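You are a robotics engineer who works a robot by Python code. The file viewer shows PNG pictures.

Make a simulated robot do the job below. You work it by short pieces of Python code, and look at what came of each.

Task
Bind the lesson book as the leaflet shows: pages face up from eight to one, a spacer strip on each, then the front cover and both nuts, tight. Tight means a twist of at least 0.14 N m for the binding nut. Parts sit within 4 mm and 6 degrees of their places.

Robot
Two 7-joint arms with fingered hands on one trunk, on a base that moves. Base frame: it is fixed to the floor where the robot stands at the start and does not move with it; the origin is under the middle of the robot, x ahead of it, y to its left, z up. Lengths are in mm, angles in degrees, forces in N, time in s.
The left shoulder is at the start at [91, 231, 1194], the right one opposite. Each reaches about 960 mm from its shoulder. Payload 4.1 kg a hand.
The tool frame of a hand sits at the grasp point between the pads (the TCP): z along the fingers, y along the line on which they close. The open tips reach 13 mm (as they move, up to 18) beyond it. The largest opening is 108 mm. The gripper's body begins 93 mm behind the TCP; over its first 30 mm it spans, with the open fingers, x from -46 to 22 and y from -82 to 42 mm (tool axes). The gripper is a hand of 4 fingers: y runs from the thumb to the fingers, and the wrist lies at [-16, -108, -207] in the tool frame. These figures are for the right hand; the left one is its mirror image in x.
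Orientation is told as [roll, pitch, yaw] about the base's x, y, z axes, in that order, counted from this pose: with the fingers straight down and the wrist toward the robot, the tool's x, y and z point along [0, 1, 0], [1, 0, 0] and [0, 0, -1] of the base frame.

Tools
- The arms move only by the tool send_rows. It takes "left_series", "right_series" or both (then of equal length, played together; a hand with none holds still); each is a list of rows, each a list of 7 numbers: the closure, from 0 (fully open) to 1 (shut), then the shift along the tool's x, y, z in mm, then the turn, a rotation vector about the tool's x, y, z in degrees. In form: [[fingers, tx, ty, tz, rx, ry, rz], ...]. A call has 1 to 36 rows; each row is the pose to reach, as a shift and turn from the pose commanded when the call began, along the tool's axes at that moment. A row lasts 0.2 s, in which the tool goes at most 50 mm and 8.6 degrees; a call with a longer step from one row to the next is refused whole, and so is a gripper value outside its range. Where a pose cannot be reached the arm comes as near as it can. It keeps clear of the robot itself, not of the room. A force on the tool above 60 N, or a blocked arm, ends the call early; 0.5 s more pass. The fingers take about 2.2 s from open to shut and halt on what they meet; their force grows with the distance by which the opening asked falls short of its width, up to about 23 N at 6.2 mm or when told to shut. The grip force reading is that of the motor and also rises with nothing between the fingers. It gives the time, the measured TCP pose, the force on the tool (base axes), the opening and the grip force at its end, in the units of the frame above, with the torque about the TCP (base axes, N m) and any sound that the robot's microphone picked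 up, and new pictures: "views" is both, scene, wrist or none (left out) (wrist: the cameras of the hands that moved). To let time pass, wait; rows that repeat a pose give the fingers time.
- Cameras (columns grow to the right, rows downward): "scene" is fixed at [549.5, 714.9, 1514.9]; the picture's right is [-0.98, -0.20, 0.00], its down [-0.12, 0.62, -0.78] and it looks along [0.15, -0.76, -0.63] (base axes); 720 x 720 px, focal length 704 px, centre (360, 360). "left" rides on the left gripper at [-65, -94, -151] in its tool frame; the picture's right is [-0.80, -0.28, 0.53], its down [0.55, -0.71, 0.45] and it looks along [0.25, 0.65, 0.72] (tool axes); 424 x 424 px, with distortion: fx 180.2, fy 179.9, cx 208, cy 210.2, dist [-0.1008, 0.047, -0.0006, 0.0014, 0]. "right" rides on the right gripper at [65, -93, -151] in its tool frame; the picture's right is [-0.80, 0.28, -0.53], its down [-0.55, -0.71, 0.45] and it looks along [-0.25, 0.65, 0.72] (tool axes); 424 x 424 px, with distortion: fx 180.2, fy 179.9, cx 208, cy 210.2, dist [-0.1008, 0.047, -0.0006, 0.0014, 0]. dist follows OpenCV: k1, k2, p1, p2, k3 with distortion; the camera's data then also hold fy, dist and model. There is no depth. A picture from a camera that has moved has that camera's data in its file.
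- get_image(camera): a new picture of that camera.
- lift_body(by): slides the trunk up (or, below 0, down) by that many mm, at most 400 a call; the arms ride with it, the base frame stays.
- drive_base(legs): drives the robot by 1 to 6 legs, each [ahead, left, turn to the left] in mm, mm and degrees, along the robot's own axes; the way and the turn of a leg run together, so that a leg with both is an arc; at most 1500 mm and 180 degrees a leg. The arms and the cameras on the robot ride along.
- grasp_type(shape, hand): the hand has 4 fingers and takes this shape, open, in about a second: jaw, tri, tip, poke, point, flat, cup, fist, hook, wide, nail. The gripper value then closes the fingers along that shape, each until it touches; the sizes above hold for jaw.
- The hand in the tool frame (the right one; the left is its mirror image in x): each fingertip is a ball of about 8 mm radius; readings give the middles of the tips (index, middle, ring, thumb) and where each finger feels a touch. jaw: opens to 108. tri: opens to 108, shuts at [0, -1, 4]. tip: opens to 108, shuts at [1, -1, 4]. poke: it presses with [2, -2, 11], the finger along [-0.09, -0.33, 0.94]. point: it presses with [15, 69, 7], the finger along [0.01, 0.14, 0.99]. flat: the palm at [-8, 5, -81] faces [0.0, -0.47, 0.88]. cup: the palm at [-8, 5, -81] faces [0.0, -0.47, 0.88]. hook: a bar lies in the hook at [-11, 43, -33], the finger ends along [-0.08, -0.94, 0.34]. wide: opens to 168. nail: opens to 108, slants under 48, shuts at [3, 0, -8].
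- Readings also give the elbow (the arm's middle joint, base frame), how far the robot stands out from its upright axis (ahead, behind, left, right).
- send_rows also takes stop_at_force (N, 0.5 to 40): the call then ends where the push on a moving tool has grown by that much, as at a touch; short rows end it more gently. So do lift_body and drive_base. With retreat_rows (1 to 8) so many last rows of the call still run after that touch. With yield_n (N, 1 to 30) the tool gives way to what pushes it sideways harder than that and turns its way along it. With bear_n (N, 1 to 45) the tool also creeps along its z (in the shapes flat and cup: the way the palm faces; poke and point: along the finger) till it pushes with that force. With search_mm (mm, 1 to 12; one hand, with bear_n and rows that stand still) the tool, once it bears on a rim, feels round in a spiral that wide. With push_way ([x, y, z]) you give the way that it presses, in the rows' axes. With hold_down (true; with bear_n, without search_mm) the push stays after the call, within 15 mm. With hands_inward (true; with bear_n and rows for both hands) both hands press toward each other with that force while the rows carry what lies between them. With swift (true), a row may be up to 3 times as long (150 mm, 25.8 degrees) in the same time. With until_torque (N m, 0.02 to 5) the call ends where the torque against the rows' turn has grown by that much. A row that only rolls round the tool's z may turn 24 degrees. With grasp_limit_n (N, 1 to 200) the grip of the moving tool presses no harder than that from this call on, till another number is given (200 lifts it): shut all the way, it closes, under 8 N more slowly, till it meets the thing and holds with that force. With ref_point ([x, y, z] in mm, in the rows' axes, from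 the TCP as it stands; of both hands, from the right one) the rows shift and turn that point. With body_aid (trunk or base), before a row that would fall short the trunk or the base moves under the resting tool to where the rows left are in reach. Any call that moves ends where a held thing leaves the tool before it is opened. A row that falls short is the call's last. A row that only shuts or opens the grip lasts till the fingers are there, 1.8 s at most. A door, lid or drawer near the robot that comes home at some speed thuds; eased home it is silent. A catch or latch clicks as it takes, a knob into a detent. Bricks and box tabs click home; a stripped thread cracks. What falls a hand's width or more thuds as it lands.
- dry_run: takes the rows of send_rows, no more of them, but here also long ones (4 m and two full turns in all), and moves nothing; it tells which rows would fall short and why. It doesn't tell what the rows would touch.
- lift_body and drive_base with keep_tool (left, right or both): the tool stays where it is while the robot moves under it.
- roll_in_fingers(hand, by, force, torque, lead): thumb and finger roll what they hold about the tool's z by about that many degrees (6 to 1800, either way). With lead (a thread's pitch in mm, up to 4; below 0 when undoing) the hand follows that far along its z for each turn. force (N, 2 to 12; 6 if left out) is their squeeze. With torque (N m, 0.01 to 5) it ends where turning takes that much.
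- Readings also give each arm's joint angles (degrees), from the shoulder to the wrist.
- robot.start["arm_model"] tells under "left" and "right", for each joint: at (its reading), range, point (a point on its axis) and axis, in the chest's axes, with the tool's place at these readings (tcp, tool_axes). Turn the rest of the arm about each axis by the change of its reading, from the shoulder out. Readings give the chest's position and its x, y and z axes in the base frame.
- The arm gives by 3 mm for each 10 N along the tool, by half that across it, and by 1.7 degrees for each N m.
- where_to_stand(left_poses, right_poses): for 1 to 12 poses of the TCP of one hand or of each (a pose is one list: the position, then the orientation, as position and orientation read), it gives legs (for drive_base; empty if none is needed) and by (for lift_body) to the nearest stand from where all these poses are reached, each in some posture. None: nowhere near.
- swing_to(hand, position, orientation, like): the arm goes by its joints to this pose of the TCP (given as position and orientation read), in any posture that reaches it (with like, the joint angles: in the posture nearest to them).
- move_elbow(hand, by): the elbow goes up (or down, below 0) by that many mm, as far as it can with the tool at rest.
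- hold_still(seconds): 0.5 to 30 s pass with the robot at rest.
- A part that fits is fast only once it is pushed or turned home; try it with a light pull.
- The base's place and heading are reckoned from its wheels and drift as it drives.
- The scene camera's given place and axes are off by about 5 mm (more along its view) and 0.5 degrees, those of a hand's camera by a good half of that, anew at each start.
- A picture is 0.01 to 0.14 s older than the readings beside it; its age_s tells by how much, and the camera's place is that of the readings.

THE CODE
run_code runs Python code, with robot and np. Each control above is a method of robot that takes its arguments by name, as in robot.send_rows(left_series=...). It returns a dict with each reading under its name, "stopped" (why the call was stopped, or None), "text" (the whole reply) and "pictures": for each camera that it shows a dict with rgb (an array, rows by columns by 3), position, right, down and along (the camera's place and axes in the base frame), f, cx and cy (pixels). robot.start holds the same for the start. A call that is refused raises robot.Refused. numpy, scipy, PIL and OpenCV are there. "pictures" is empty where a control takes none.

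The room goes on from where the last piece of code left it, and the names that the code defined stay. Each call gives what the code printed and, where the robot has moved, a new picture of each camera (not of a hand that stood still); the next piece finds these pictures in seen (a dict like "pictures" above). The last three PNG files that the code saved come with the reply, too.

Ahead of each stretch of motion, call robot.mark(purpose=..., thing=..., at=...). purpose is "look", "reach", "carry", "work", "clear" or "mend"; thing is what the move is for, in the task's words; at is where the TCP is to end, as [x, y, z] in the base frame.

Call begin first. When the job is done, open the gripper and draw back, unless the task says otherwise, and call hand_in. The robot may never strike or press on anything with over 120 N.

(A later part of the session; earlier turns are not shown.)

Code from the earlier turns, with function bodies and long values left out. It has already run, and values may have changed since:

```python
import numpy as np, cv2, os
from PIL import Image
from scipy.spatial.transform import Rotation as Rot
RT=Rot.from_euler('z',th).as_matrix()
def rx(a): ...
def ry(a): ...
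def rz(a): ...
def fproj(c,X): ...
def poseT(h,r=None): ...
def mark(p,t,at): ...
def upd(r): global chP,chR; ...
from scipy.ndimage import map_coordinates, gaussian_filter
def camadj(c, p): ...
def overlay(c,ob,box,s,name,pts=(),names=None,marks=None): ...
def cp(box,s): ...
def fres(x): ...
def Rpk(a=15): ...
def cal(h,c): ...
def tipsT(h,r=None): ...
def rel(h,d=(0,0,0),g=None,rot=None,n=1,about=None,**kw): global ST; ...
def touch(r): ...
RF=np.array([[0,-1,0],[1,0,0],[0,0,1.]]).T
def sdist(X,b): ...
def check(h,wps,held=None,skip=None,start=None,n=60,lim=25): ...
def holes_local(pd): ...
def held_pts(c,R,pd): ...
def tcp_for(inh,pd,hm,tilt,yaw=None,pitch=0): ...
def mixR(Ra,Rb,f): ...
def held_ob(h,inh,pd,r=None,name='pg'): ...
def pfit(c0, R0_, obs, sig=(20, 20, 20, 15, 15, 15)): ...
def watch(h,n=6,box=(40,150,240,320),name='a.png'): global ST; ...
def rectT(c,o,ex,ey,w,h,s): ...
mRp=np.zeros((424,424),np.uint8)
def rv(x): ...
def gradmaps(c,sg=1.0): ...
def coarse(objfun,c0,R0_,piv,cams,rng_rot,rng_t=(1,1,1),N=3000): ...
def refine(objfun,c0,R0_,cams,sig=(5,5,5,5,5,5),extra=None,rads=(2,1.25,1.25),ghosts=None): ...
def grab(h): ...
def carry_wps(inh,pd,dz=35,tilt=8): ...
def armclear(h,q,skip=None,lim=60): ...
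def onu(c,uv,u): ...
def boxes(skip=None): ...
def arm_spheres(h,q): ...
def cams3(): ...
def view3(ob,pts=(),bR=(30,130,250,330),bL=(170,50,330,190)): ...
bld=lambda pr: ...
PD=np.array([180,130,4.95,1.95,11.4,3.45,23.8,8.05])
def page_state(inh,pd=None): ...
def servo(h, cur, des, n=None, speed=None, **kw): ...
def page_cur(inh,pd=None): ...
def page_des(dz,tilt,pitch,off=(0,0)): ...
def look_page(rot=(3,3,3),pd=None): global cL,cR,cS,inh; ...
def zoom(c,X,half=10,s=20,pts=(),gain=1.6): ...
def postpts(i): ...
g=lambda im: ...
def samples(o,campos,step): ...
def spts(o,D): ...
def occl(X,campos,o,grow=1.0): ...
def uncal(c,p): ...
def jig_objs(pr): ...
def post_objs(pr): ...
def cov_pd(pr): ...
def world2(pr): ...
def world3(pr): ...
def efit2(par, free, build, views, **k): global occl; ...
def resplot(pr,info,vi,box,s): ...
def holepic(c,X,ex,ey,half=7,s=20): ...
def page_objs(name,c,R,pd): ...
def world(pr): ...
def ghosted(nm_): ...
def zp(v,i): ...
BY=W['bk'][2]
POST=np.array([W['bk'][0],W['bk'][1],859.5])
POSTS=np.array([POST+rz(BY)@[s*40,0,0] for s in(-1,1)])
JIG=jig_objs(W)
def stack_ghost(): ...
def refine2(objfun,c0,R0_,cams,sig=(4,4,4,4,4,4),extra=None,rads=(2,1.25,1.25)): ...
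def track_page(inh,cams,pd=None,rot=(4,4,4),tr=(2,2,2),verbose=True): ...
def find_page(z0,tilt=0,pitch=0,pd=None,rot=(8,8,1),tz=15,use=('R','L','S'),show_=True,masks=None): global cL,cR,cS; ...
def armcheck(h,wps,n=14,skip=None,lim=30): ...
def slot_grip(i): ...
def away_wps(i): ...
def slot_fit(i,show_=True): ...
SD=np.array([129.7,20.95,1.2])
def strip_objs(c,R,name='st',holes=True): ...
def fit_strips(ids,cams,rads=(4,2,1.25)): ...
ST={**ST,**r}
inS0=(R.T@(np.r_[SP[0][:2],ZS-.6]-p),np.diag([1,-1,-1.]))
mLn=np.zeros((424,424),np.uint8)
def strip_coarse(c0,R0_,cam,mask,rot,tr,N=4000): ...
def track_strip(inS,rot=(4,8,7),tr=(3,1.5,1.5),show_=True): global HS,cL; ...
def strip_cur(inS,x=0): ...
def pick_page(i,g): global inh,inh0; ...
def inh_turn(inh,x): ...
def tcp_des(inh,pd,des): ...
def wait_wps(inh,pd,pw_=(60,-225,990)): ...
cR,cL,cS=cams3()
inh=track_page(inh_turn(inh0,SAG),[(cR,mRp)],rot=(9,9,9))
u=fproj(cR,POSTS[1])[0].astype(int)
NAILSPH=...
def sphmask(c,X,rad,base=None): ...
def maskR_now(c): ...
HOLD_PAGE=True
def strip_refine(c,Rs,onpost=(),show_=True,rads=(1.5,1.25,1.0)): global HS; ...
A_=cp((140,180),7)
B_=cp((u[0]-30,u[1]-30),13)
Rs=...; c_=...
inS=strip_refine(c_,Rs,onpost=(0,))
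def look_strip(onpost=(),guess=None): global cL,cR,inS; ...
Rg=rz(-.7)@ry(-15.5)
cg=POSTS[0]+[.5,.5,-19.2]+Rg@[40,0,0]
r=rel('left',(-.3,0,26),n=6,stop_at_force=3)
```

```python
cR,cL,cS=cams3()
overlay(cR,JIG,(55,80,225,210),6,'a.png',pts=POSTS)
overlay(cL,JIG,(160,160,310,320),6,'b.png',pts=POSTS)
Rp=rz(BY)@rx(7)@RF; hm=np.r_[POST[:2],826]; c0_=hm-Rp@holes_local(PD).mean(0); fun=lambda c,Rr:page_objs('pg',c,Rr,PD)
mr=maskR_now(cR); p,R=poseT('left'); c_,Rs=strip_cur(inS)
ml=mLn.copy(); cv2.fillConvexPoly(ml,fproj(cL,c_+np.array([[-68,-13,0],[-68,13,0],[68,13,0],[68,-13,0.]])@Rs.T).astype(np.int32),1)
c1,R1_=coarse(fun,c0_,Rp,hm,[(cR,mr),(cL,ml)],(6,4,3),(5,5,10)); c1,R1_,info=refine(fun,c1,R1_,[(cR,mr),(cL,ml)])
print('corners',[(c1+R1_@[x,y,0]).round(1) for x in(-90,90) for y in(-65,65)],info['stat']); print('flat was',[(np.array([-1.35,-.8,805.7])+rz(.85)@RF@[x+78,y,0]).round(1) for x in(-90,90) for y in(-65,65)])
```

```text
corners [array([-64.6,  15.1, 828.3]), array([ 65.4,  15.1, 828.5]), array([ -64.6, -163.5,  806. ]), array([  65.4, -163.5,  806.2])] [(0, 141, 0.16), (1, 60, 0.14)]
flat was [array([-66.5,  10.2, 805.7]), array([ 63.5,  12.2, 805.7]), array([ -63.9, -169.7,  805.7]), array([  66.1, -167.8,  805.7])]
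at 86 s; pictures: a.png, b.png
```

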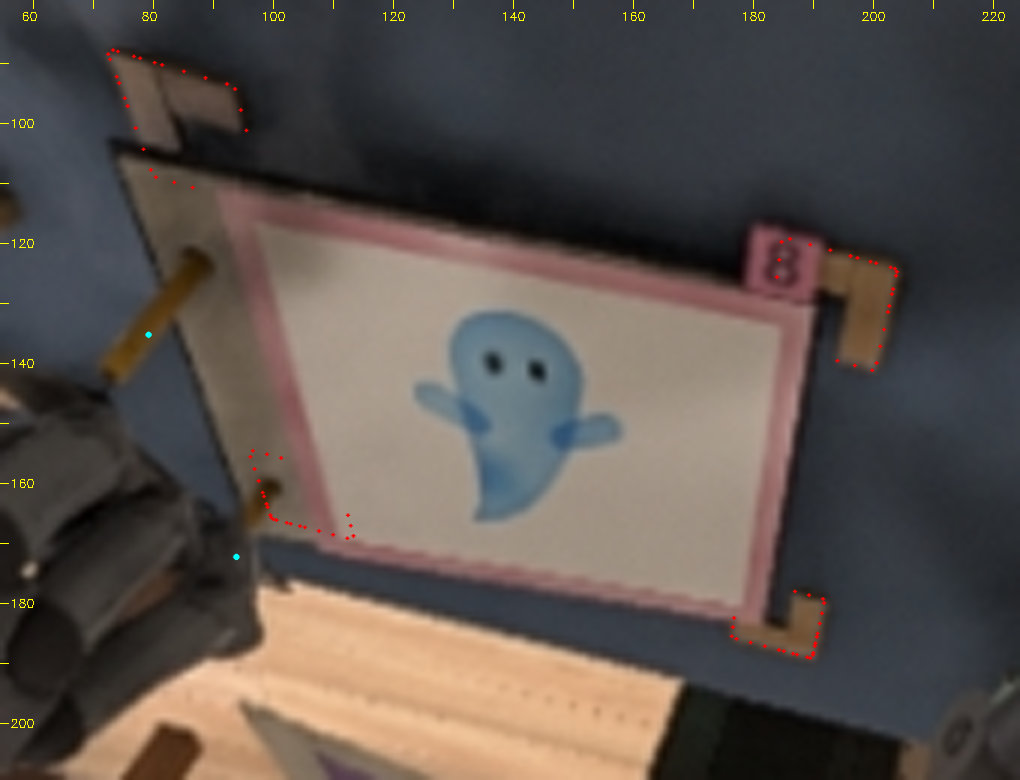

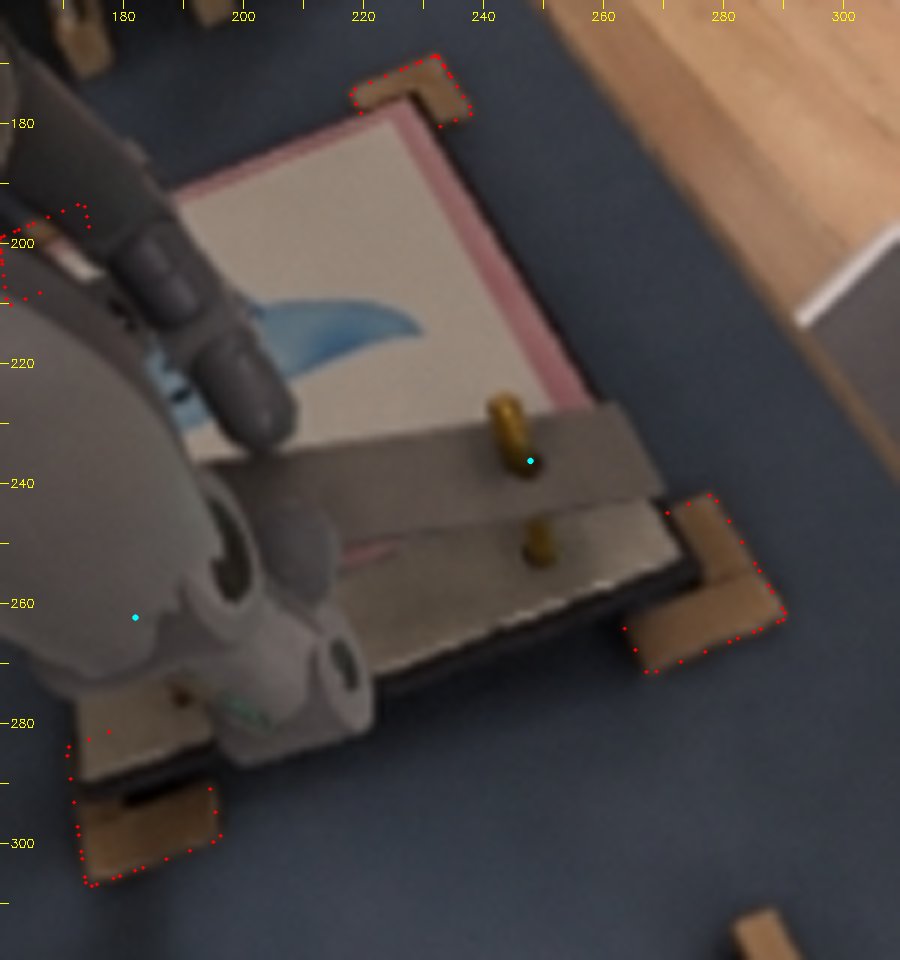

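```python
mark('mend','back cover',poseT('left')[0]+[0,0,-24])
r=rel('left',(-.6,-2.0,-24),n=7,stop_at_force=4); touch(r)
def book_now(z=808,tilt=0):
    global cR,cL,cS
    cR,cL,cS=cams3(); Rp=rz(BY)@rx(tilt)@RF; hm=np.r_[POST[:2],z]; c0_=hm-Rp@holes_local(PD).mean(0); fun=lambda c,Rr:page_objs('pg',c,Rr,PD)
    mr=maskR_now(cR); c_,Rs=strip_cur(inS)
    ml=mLn.copy(); cv2.fillConvexPoly(ml,fproj(cL,c_+np.array([[-68,-13,0],[-68,13,0],[68,13,0],[68,-13,0.]])@Rs.T).astype(np.int32),1)
    c1,R1_=coarse(fun,c0_,Rp,hm,[(cR,mr),(cL,ml)],(2,2,2),(3,3,4)); c1,R1_,info=refine2(fun,c1,R1_,[(cR,mr),(cL,ml)])
    print('corners',[(c1+R1_@[x,y,0]).round(1) for x in(-90,90) for y in(-65,65)],info['stat'])
    overlay(cR,JIG,(55,80,225,210),6,'a.png',pts=POSTS); overlay(cL,JIG,(150,160,310,320),6,'b.png',pts=POSTS)
book_now()
```

```text
t 87.9 stopped: None
left T [ -0.1  -2.7 855.9] ori [-17.2, -0.9, -110.3] F [0.6, 0.6, -0.6] M [0.04, -0.01, 0.0] open 11.8 gf 7.7 q [58.3, 24.0, -65.0, 89.7, 98.9, -71.7, -39.0]
   left_touch [[2.0, 9.9, -0.6], None, None, [4.2, -10.7, -1.4]]
   right_touch [[9.6, 1.6, 5.1], [-8.2, 0.0, 5.1], None, [-0.5, -4.5, 3.7]]
corners [array([-65.7,  11.5, 809.4]), array([ 64.3,  13. , 809.8]), array([ -63.7, -168.4,  805.5]), array([  66.3, -167. ,  805.9])] [(0, 192, 0.16), (1, 107, 0.1)]
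at 88 s; pictures: scene, left, a.png, b.png
```

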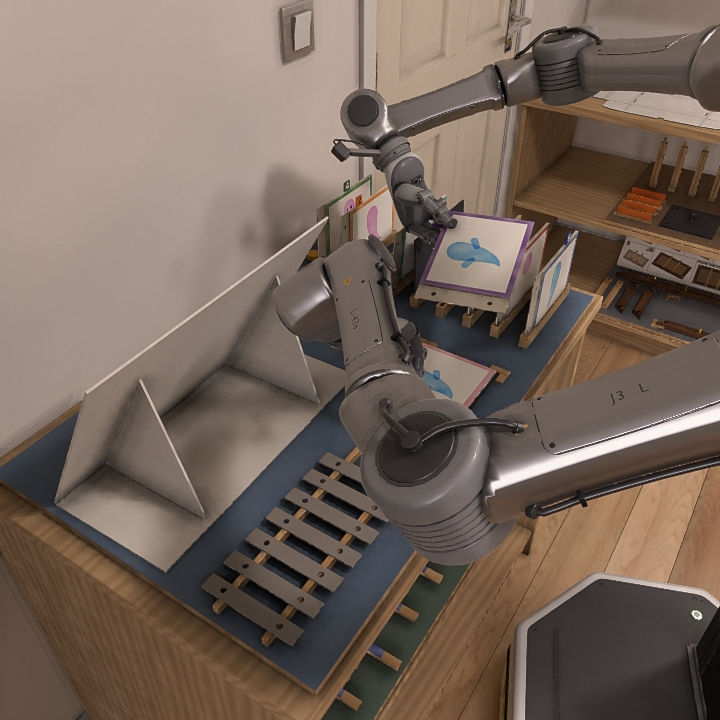

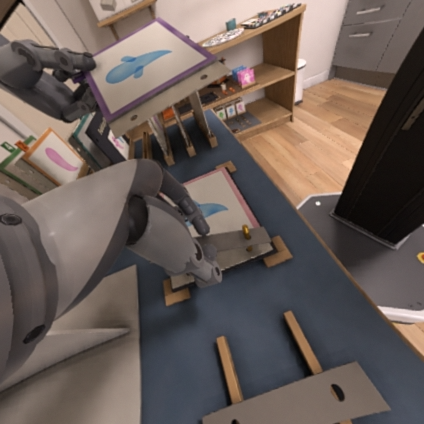

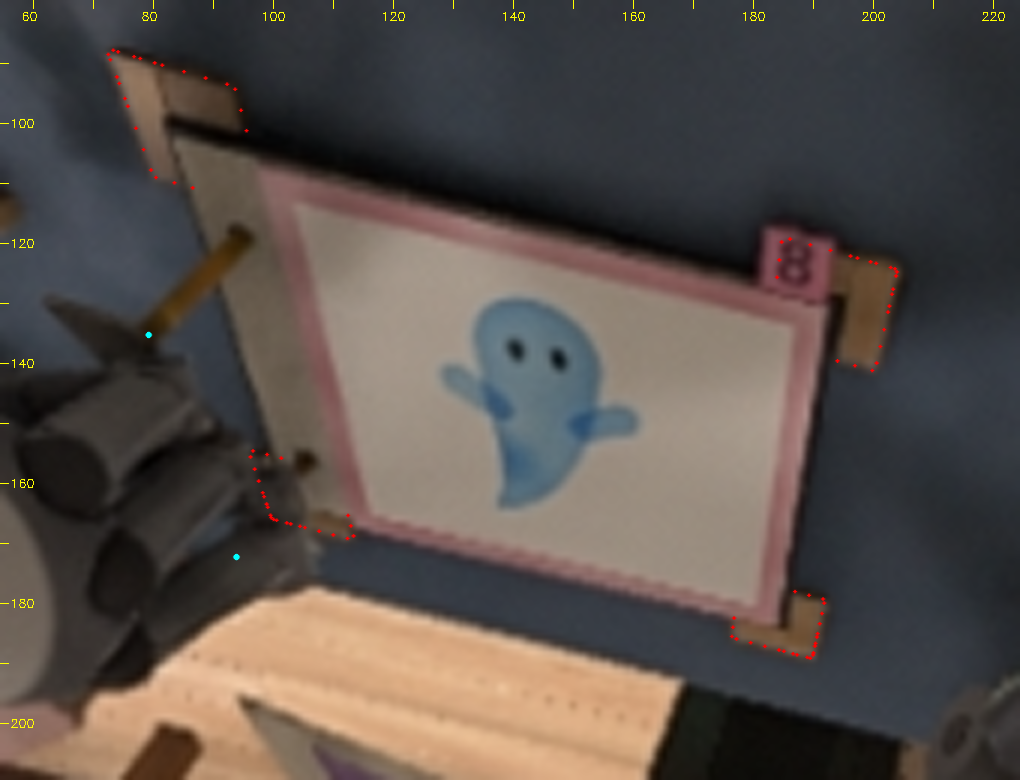

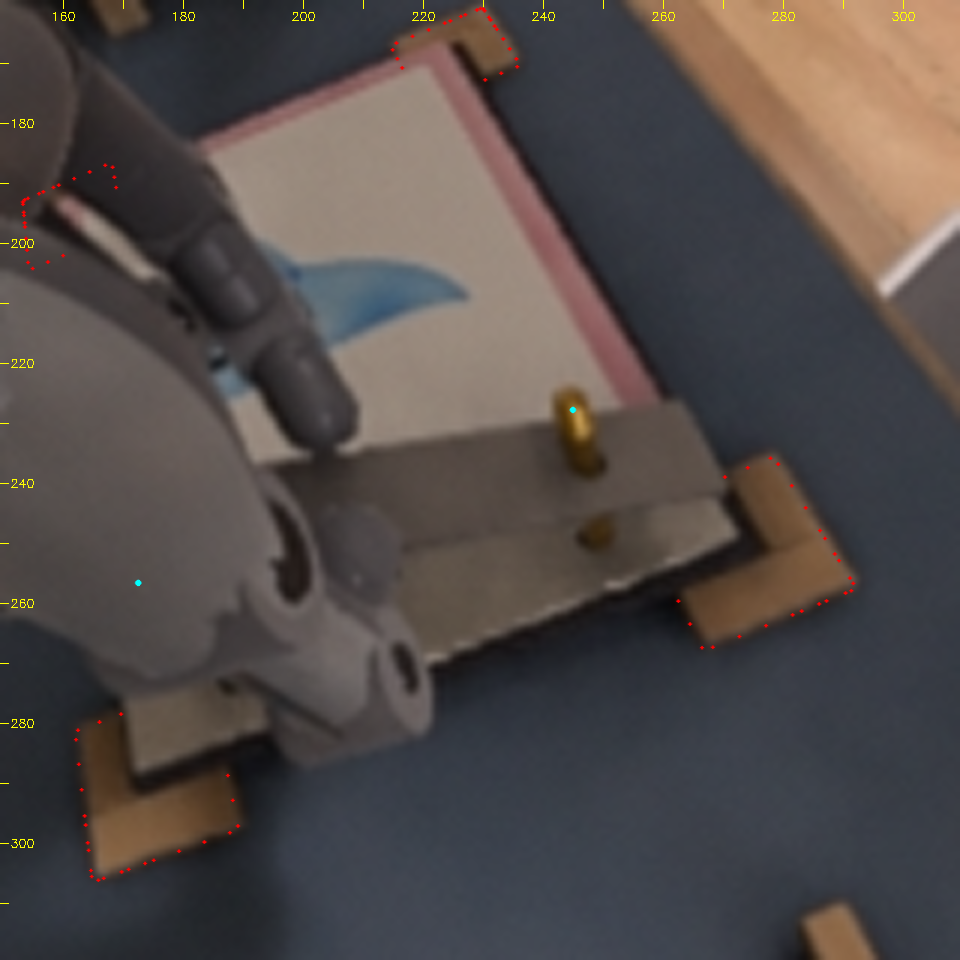

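```python
r=rel('left',(-.5,-1.3,-5),n=3,hold=2,stop_at_force=4); touch(r)
book_now(806.7)
```

```text
t 89.4 stopped: None
left T [ -0.6  -4.6 851.3] ori [-17.2, -0.9, -110.4] F [0.3, 0.2, 0.7] M [0.03, -0.02, -0.02] open 12.4 gf 8.5 q [57.9, 23.6, -65.2, 89.3, 98.5, -71.5, -39.3]
   left_touch [[2.1, 9.9, -0.4], None, None, [3.6, -11.7, -1.6]]
   right_touch [[10.0, 2.1, 5.2], [-9.6, 0.6, 4.8], None, [0.8, -4.8, 2.1]]
corners [array([-66.8,  10.3, 809. ]), array([ 63.2,  12.6, 809.2]), array([ -63.6, -169.6,  805.6]), array([  66.4, -167.3,  805.7])] [(0, 191, 0.18), (1, 105, 0.12)]
at 89 s; pictures: scene, left, a.png, b.png
```

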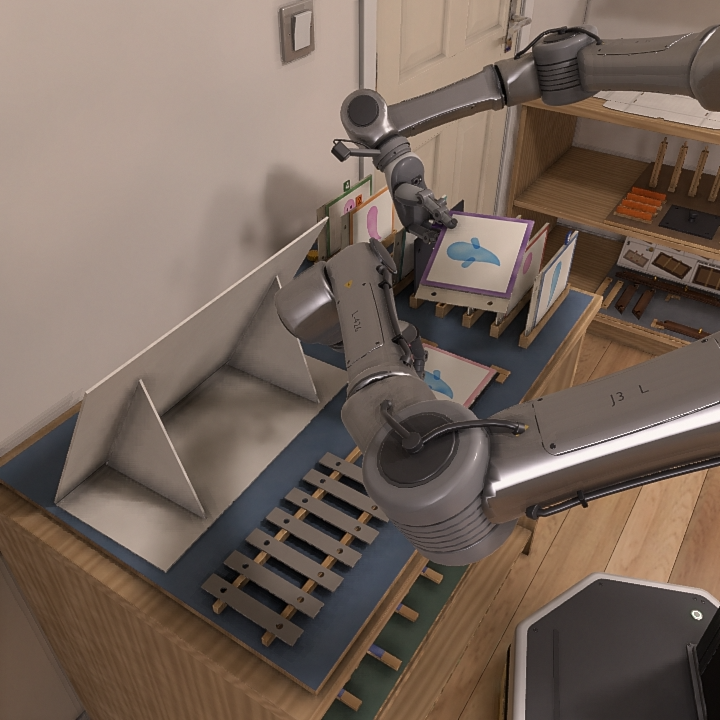

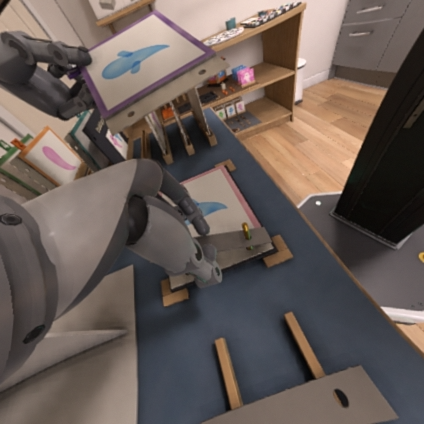

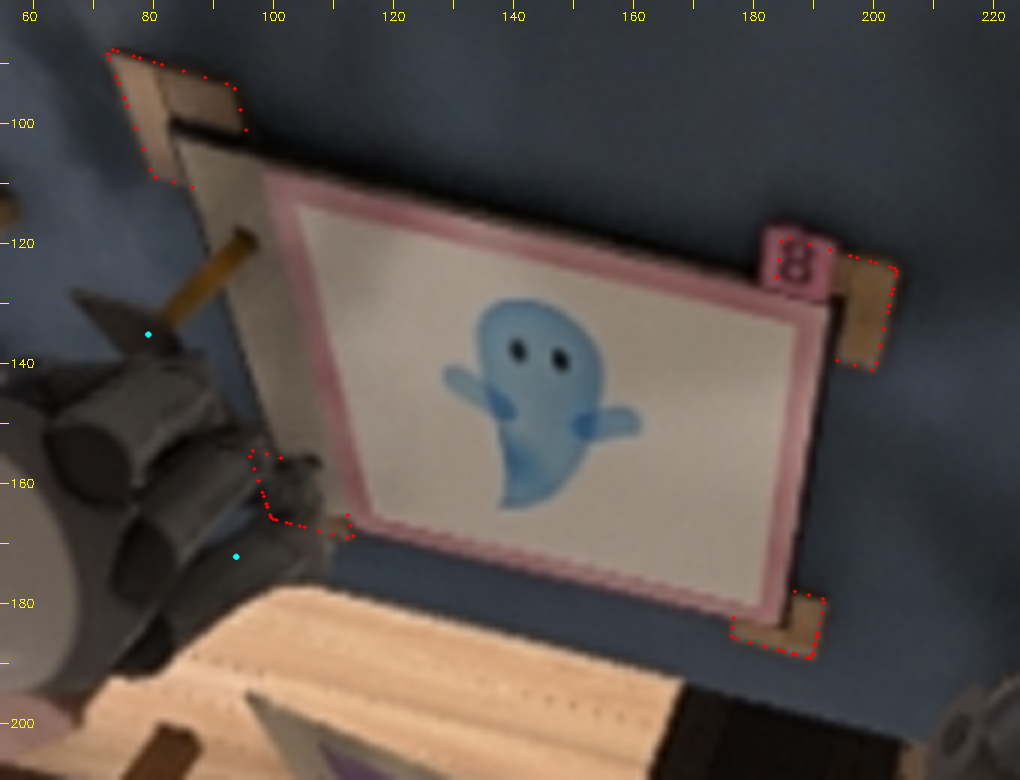

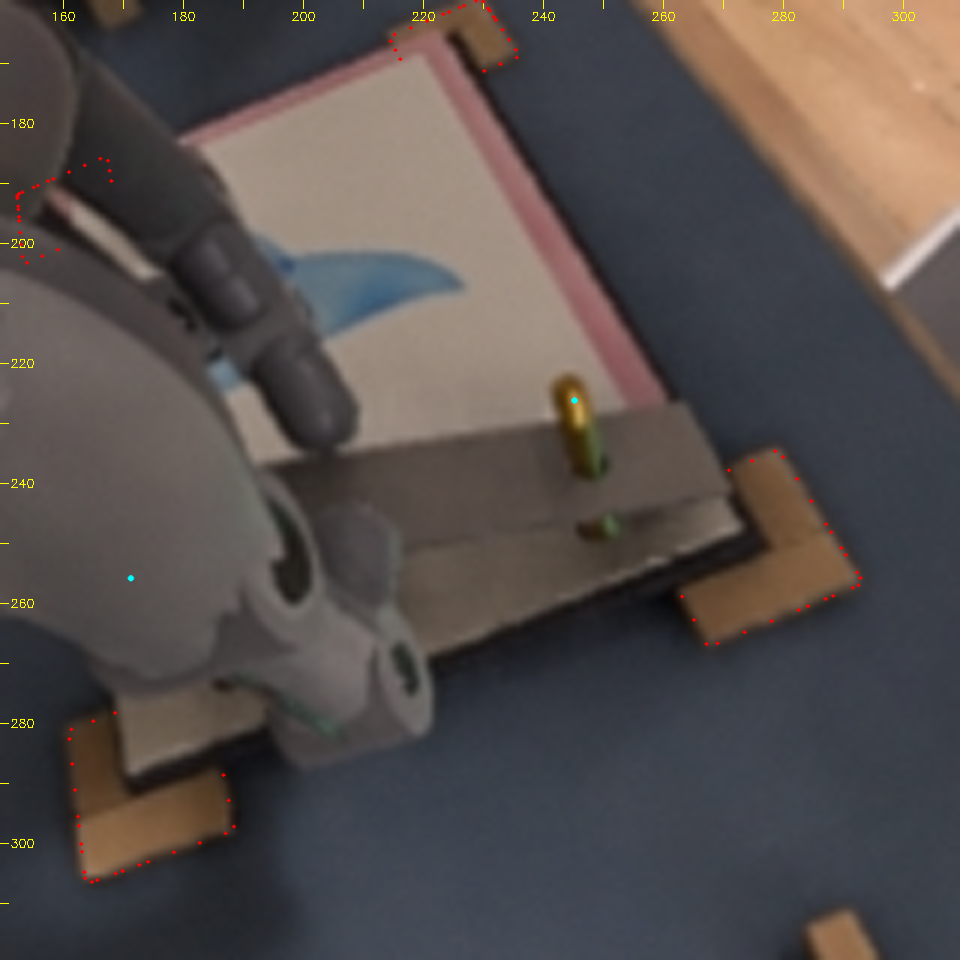

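```python
r=rel('left',(1.2,-.4,0),n=2,hold=3); print(r['left_mean force']@RT); touch(r)
book_now(807.5)
```

```text
t 90.9 stopped: None
left T [ -0.3  -4.2 851.5] ori [-17.2, -0.9, -110.4] F [-0.3, 1.0, 0.1] M [0.0, 0.01, -0.02] open 12.4 gf 8.4 q [58.2, 23.4, -65.9, 88.6, 98.9, -70.9, -39.8]
[-0.5  0.1 -0.2]
   left_touch [[1.8, 9.5, 0.2], None, None, [3.5, -11.5, -1.3]]
   right_touch [[9.8, 2.3, 5.5], [-8.9, -0.3, 4.5], None, [0.6, -5.8, 2.9]]
corners [array([-66.3,  10.5, 805.3]), array([ 63.7,  12.7, 805.3]), array([ -63.3, -169.4,  805.8]), array([  66.7, -167.3,  805.7])] [(0, 193, 0.16), (1, 110, 0.11)]
at 91 s; pictures: scene, a.png, b.png
```

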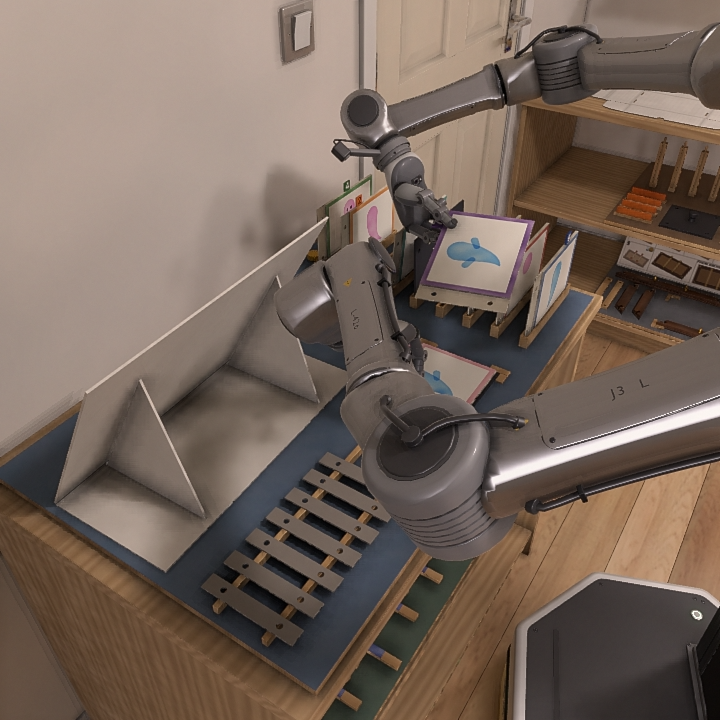

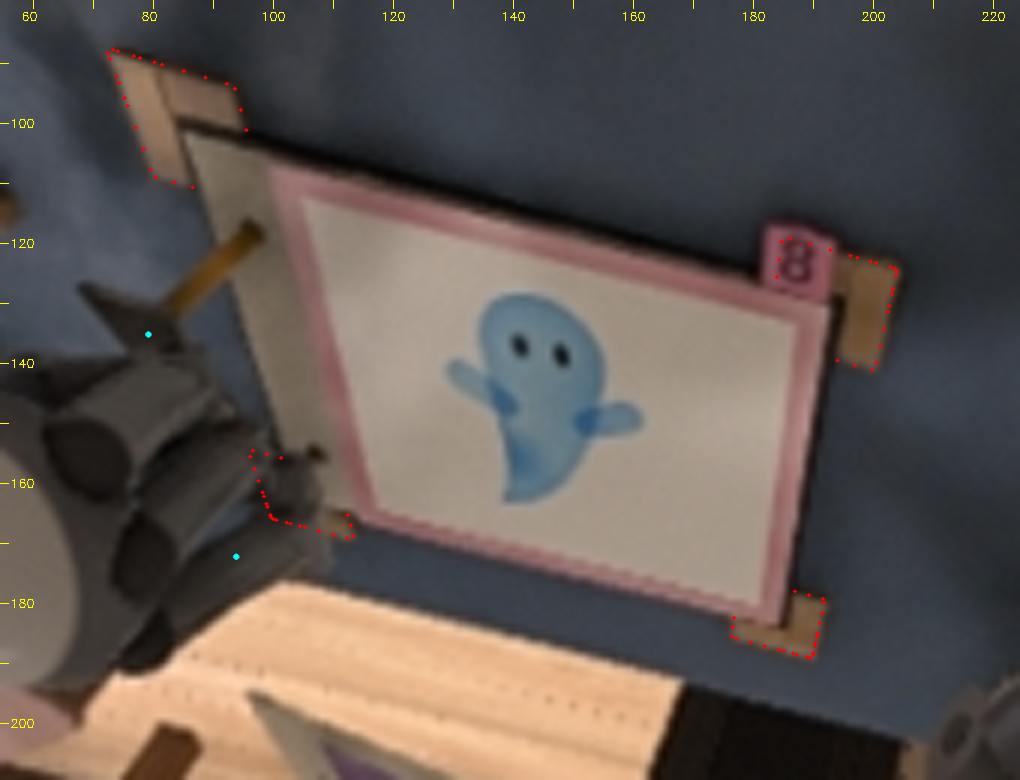

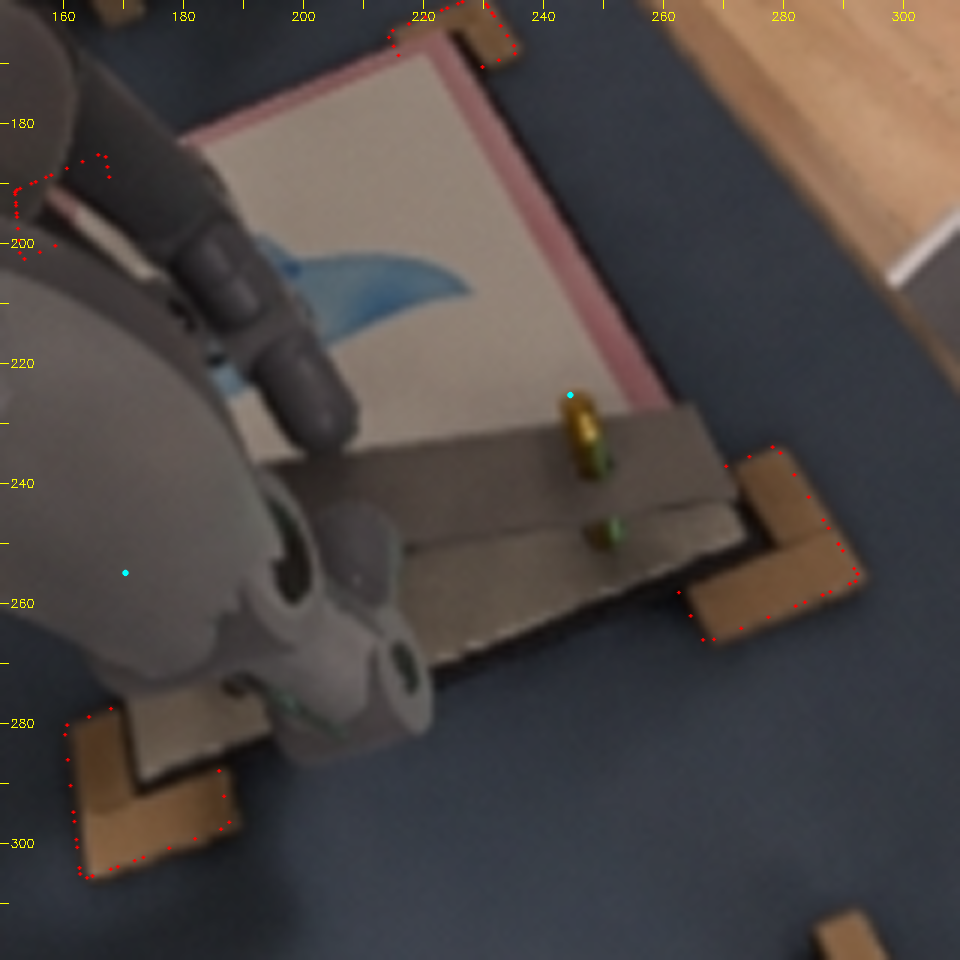

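```python
Rg=rz(-3)@ry(-20); cg=POSTS[0]+[0,0,-24]+Rg@[40,0,0]
look_strip((0,),(cg,Rg))
p,R=poseT('left'); tc=np.mean([t for t in ST['left_touch'] if t is not None],0); pin=p+R@tc; c_,Rs=strip_cur(inS)
Lp=40+(pin-c_)@Rs[:,0]; print('pinch',pin,'Lp',Lp,'yaw',np.degrees(np.arctan2(Rs[1,0],Rs[0,0])))
```

```text
in hand [-2.8 -1.5  4.9] [ -0.1 -37.5  -4.9] holes-posts N [  0.5  -0.5 -25.8] F [-4.6 -4.9  2.1] pitch -20.4 [(0, 65, 0.14), (1, 65, 0.16)] sd [0.3 0.2 0.3 1.  0.2 0.3]
pinch [  2.4  -3.1 851.2] Lp 47.664657477515945 yaw -2.954999288347697
at 91 s; pictures: a.png
```

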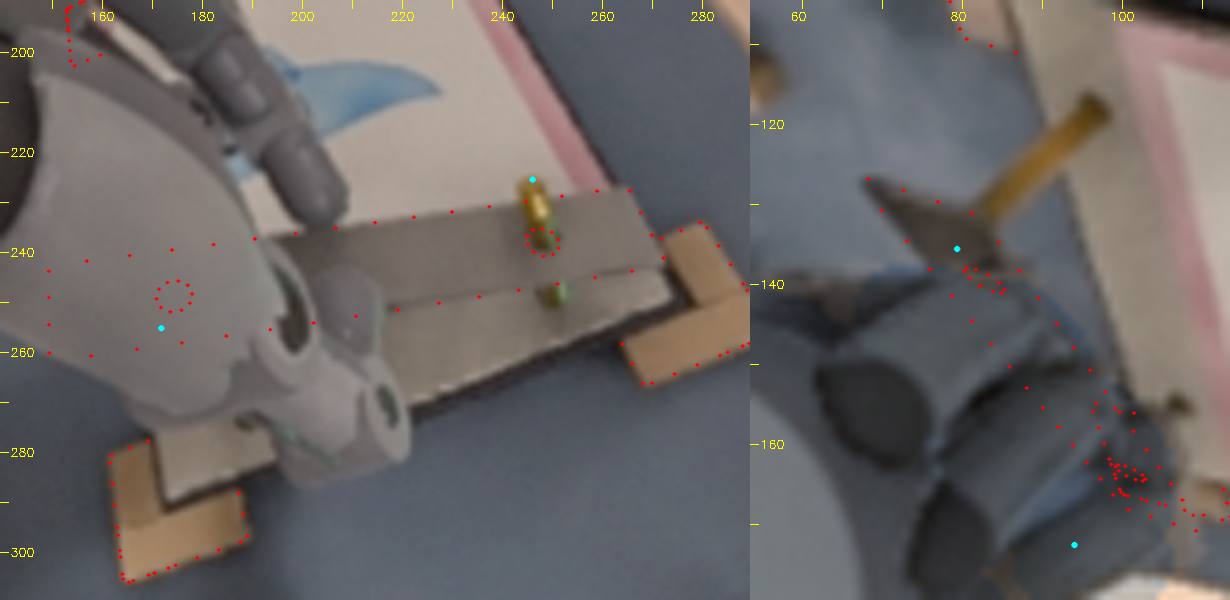

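```python
ax=rz(-3)@[0,1,0]
mark('mend','spacer strip',pin)
r=rel('left',(0,0.4,-0.5),rot=-22*ax,about=pin,n=8,hold=2,grasp_limit_n=4,stop_at_force=4); touch(r); upd(r)
look_strip((0,),(c_,Rs))
```

```text
t 93.4 stopped: None
left T [  0.9  -4.4 850.3] ori [4.7, -2.3, -111.0] F [0.0, -0.3, 0.8] M [0.0, 0.0, 0.06] open 12.9 gf 4.1 q [51.7, 30.7, -67.8, 106.9, 77.3, -56.8, -37.4]
   left_touch [[1.8, 9.9, -0.6], None, None, [3.0, -10.7, -0.8]]
   right_touch [[10.0, 1.8, 4.6], [-8.8, 0.9, 4.9], None, [-0.9, -5.1, 1.8]]
in hand [-7.3 -2.6  3.8] [  1.1 -15.8  -3.7] holes-posts N [ -1.1  -0.1 -27.7] F [-6.3 -3.5  0.4] pitch -20.6 [(0, 64, 0.1), (1, 70, 0.19)] sd [0.3 0.2 0.3 0.9 0.3 0.3]
at 93 s; pictures: scene, left, a.png
```

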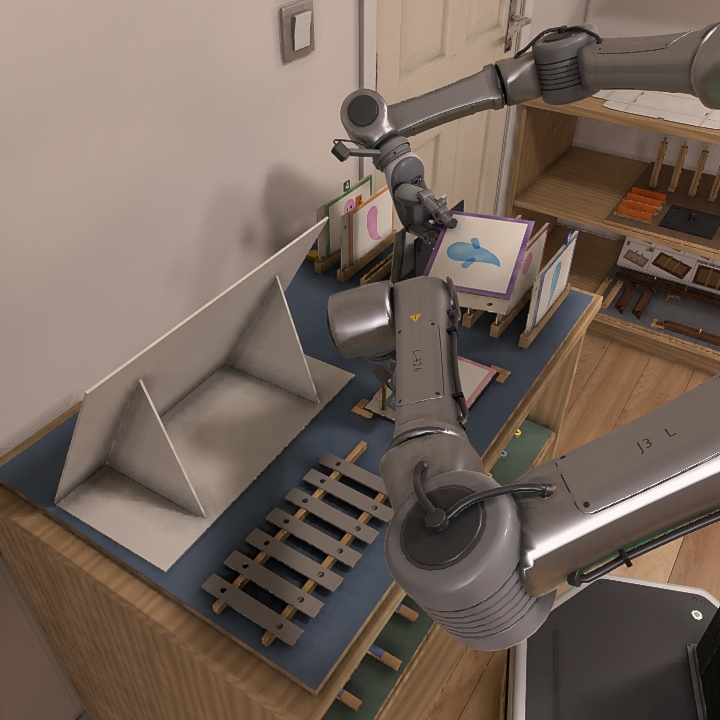

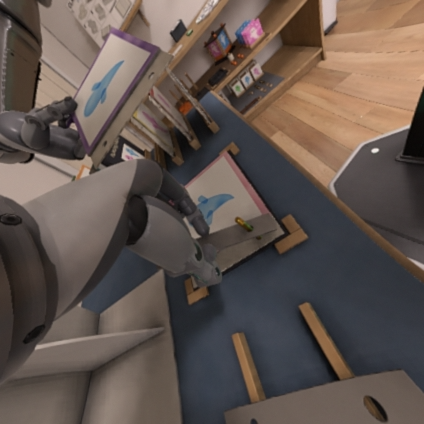

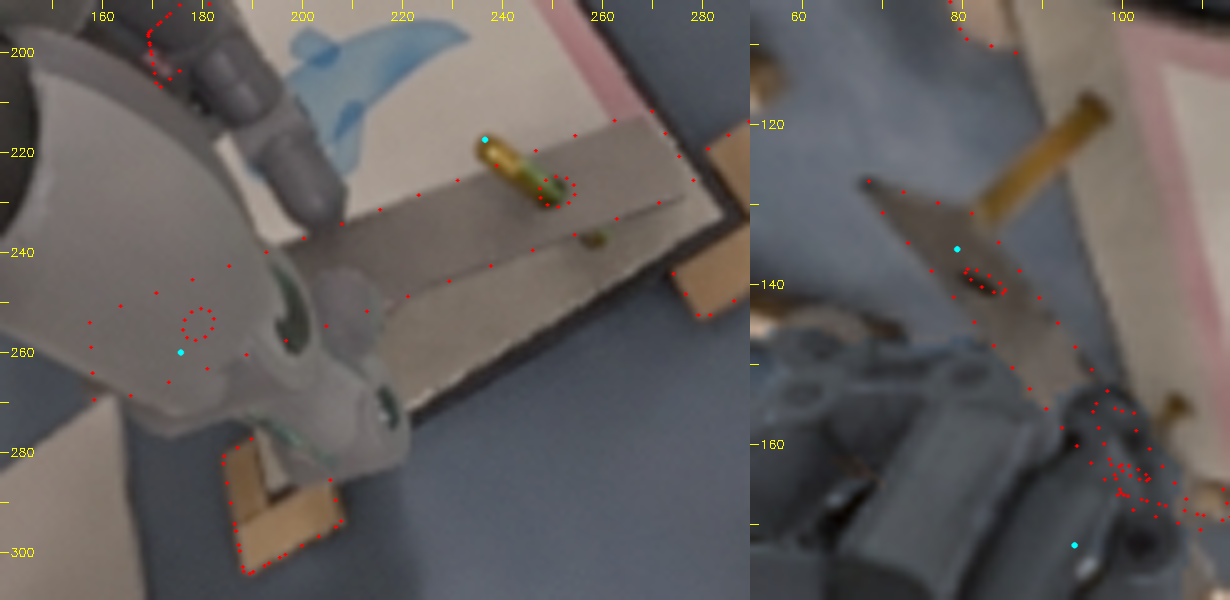

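```python
cur=strip_cur(inS,-40); nh=np.r_[POSTS[0][:2],cur[0][2]+.5]
r=rel('left',(0,0,10.5),rot=7.5*ax+[0,0,1.4],about=nh,n=5,hold=2,grasp_limit_n=8,stop_at_force=3); touch(r); print(r['left_mean force']@RT if 'left_mean force' in r else '')
look_strip((0,))
```

```text
t 95.3 stopped: None
left T [  1.5  -3.6 854.8] ori [-2.5, -1.8, -109.5] F [-1.5, 0.0, -0.2] M [0.02, -0.02, 0.03] open 11.1 gf 7.8 q [54.3, 29.1, -66.8, 102.4, 84.5, -60.9, -36.5]
   left_touch [[3.3, 10.6, 0.1], None, None, [4.5, -10.5, -0.9]]
   right_touch [[11.0, 1.6, 4.6], [-8.8, -0.2, 5.3], None, [0.6, -5.3, 2.4]]
[-2.1 -0.2 -0.5]
in hand [-4.9 -2.   4.3] [ -0.8 -18.7  -4.6] holes-posts N [  0.5  -0.5 -20.1] F [-2.8 -3.1  2.5] pitch -16.4 [(0, 63, 0.16), (1, 67, 0.17)] sd [0.3 0.2 0.3 1.  0.3 0.3]
at 95 s; pictures: scene, left, a.png
```

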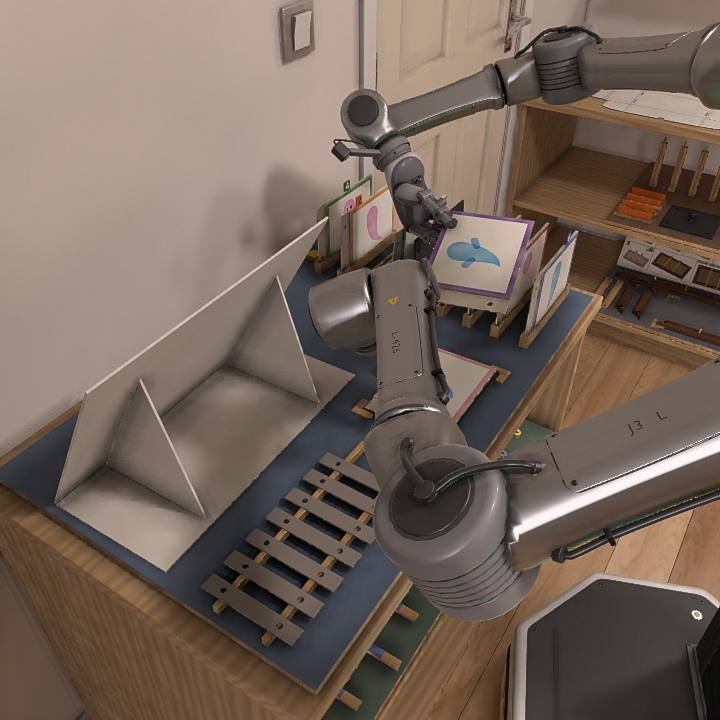

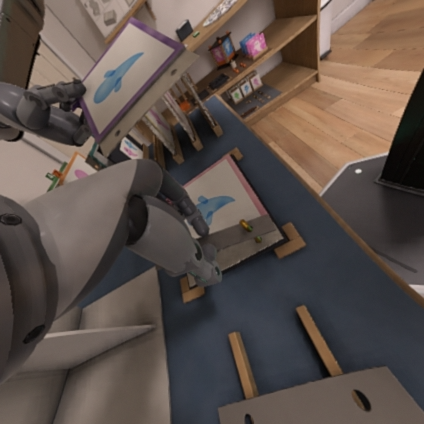

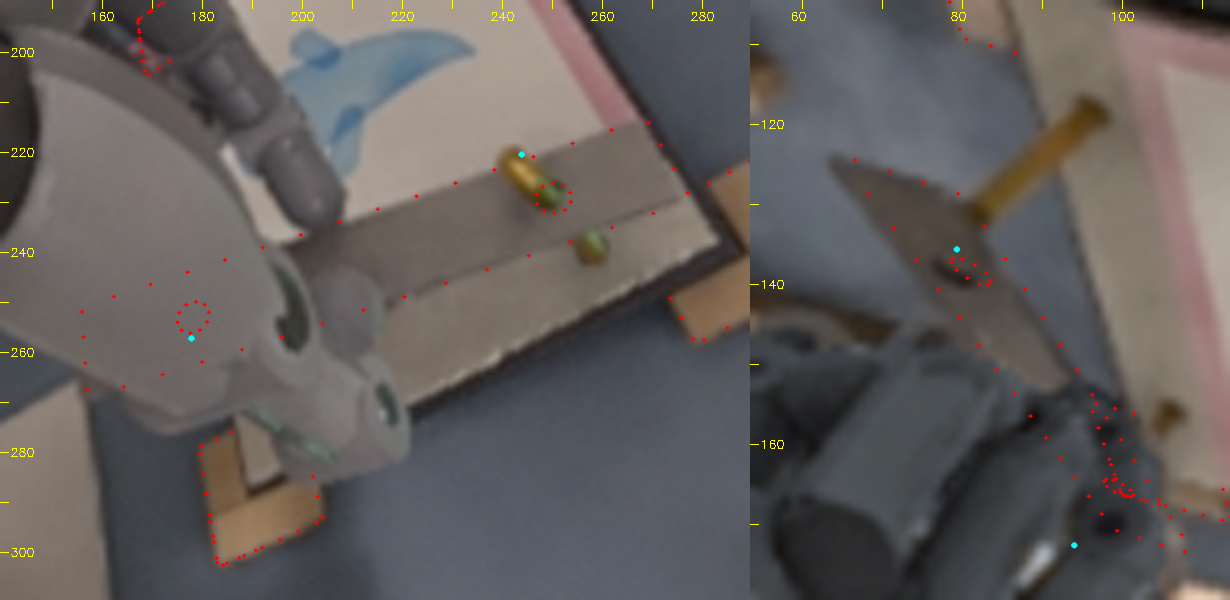

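```python
def strip_coarse2(c0,R0_,cams,rot,tr,N=3000,piv=None):
    hx,hy=SD[0]/2,SD[1]/2; IN=[];OUT=[]
    for x in np.linspace(-62,62,32):
        for s in(-1,1): IN.append((x,s*(hy-1.9)));OUT.append((x,s*(hy+2.3)))
    for y in np.linspace(-8,8,12):
        for s in(-1,1): IN.append((s*(hx-2.2),y));OUT.append((s*(hx+2.4),y))
    for a in np.linspace(0,2*np.pi,16,endpoint=False):
        for s in(-1,1): IN.append((s*40+6*np.cos(a),6*np.sin(a)));OUT.append((s*40+2*np.cos(a),2*np.sin(a)))
    Xl=np.c_[np.vstack([IN,OUT]),np.zeros(2*len(IN))]; n=len(IN); Gs=[]
    for (cam,mask),xs_ in zip(cams,([-28,-25,-22,-19,-52,-55],[50,53,56,28,25])):
        lg=np.log(gaussian_filter(cam['rgb'].astype(float),(.4,.4,0))+4); F=np.dstack([lg.mean(-1)*.8,(lg[...,0]-lg[...,2])*2.5,(lg[...,0]-lg[...,1])*2.5])
        pc=fproj(cam,c0+np.array([[x,0,0] for x in xs_])@R0_.T); ref=np.median(np.stack([map_coordinates(F[...,k],[pc[:,1],pc[:,0]],order=1) for k in range(3)],-1),0)
        Gs.append(np.exp(-(np.linalg.norm(F-ref,axis=-1)/.25)**2))
    sc=np.r_[tr,rot].astype(float); g=np.random.default_rng(1); cen=np.zeros((1,6))
    for it,shr in enumerate((1,.4,.2,.1,.05)):
        xs=np.clip(np.vstack([cen,cen[g.integers(len(cen),size=N)]+g.uniform(-1,1,(N,6))*sc*shr]),-sc*1.3,sc*1.3)
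        Rs=R0_@Rot.from_rotvec(np.radians(xs[:,3:])).as_matrix(); X=np.einsum('nij,mj->nmi',Rs,Xl)+c0+(xs[:,:3]@R0_.T)[:,None]; score=-.004*((xs/sc)**2).sum(1)
        for (cam,mask),G in zip(cams,Gs):
            p=fproj(cam,X.reshape(-1,3)); v=map_coordinates(G,[p[:,1],p[:,0]],order=1).reshape(len(xs),-1)
            if it==0:
                pass
            p0=fproj(cam,c0+Xl@R0_.T); q=np.clip(p0.round().astype(int),0,423); m=mask[q[:,1],q[:,0]]==0; ok=m[:n]&m[n:]
            if ok.sum()>5: score=score+(v[:,:n]-v[:,n:])[:,ok].mean(1)
        cen=xs[np.argsort(-score)[:25 if it==0 else 8]]
    return c0+R0_@cen[0,:3],R0_@rv(cen[0,3:])
def look_strip(onpost=(),guess=None,rot=(3,4,3),tr=(2.5,2,2)):
    global cR,cL,inS
    cR,cL=grab('right'),grab('left'); c_,Rs=guess or strip_cur(inS)
    c_,Rs=strip_coarse2(c_,Rs,[(cL,mLn),(cR,maskR_now(cR))],rot,tr)
    inS=strip_refine(c_,Rs,onpost=onpost,rads=(1.25,1.0))
r=rel('left',(-1.7,0,-.5),n=2,hold=3); print(r['left_mean force']@RT)
look_strip((0,))
```

```text
t 96.8 stopped: None
left T [  0.3  -3.1 855.6] ori [-2.5, -1.8, -109.5] F [1.5, -0.2, 0.0] M [-0.01, 0.03, -0.01] open 11.1 gf 8.0 q [54.2, 29.2, -66.9, 102.6, 84.3, -60.8, -36.3]
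[0.9 0.3 0. ]
in hand [-3.6 -2.9  3.2] [  0.1 -17.5  -4.5] holes-posts N [  0.3   1.1 -17.4] F [-2.5 -1.6  3.4] pitch -15.1 [(0, 63, 0.12), (1, 73, 0.2)] sd [0.2 0.2 0.2 0.9 0.3 0.3]
at 97 s; pictures: scene, a.png
```

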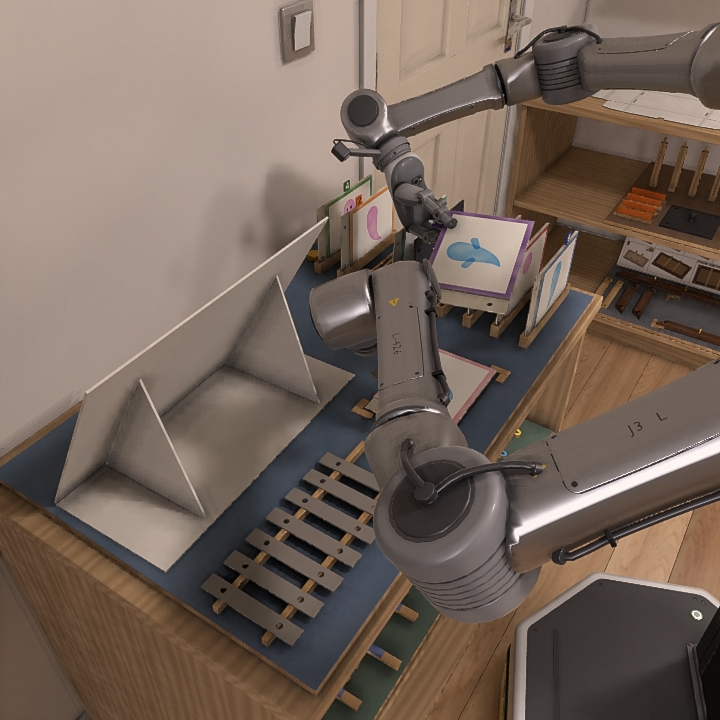

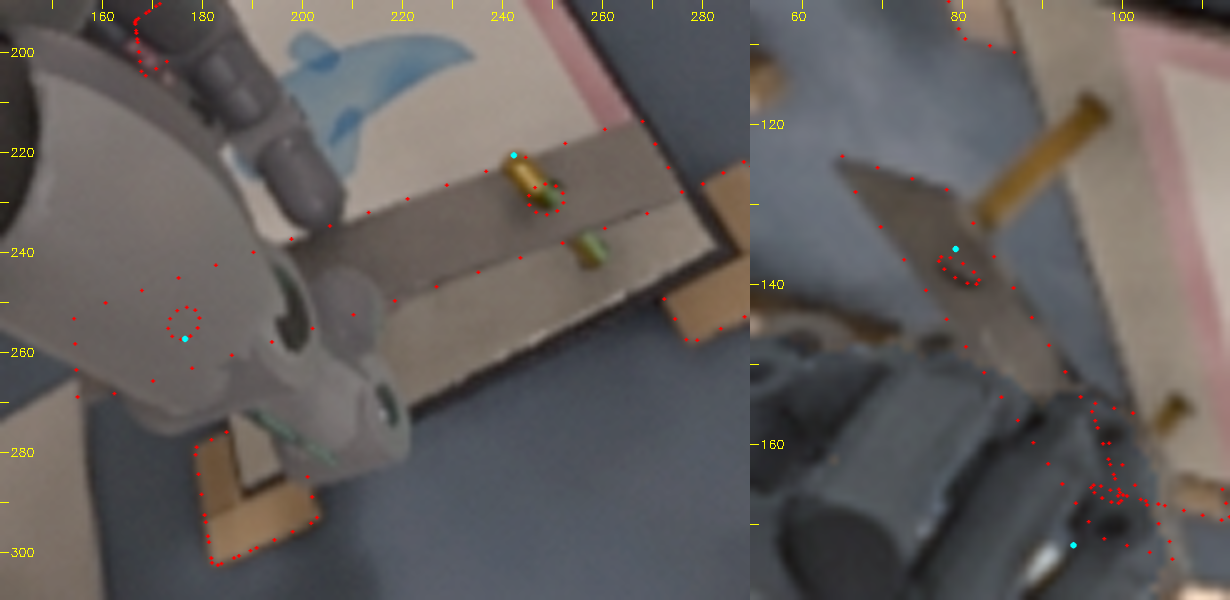

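```python
cur=strip_cur(inS,-40); nh=np.r_[POSTS[0][:2],cur[0][2]]
r=rel('left',(0,-.2,12),rot=9.8*ax+[0,0,1.2],about=nh,n=6,hold=3,stop_at_force=3); touch(r); print(r['left_mean force']@RT if 'left_mean force' in r else '')
look_strip((0,))
```

```text
t 99.1 stopped: None
left T [  3.8  -2.4 859.2] ori [-12.1, -0.5, -108.4] F [0.0, -0.6, 0.6] M [0.01, 0.0, 0.01] open 10.9 gf 7.9 q [57.1, 26.1, -65.8, 94.7, 93.5, -67.1, -36.3]
   left_touch [[1.6, 9.2, -0.1], None, None, [4.7, -11.9, -1.2]]
   right_touch [[10.1, 2.5, 5.3], [-9.7, -0.1, 5.4], None, [-0.3, -5.2, 1.8]]
[ 0.   0.2 -0. ]
in hand [-5.  -2.8  4.4] [ -1.3 -19.7  -4.3] holes-posts N [ 0.6  0.7 -8.9] F [-0.1 -0.4  1.8] pitch -7.7 [(0, 64, 0.11), (1, 71, 0.2)] sd [0.2 0.2 0.3 1.  0.3 0.3]
at 99 s; pictures: scene, left, a.png
```

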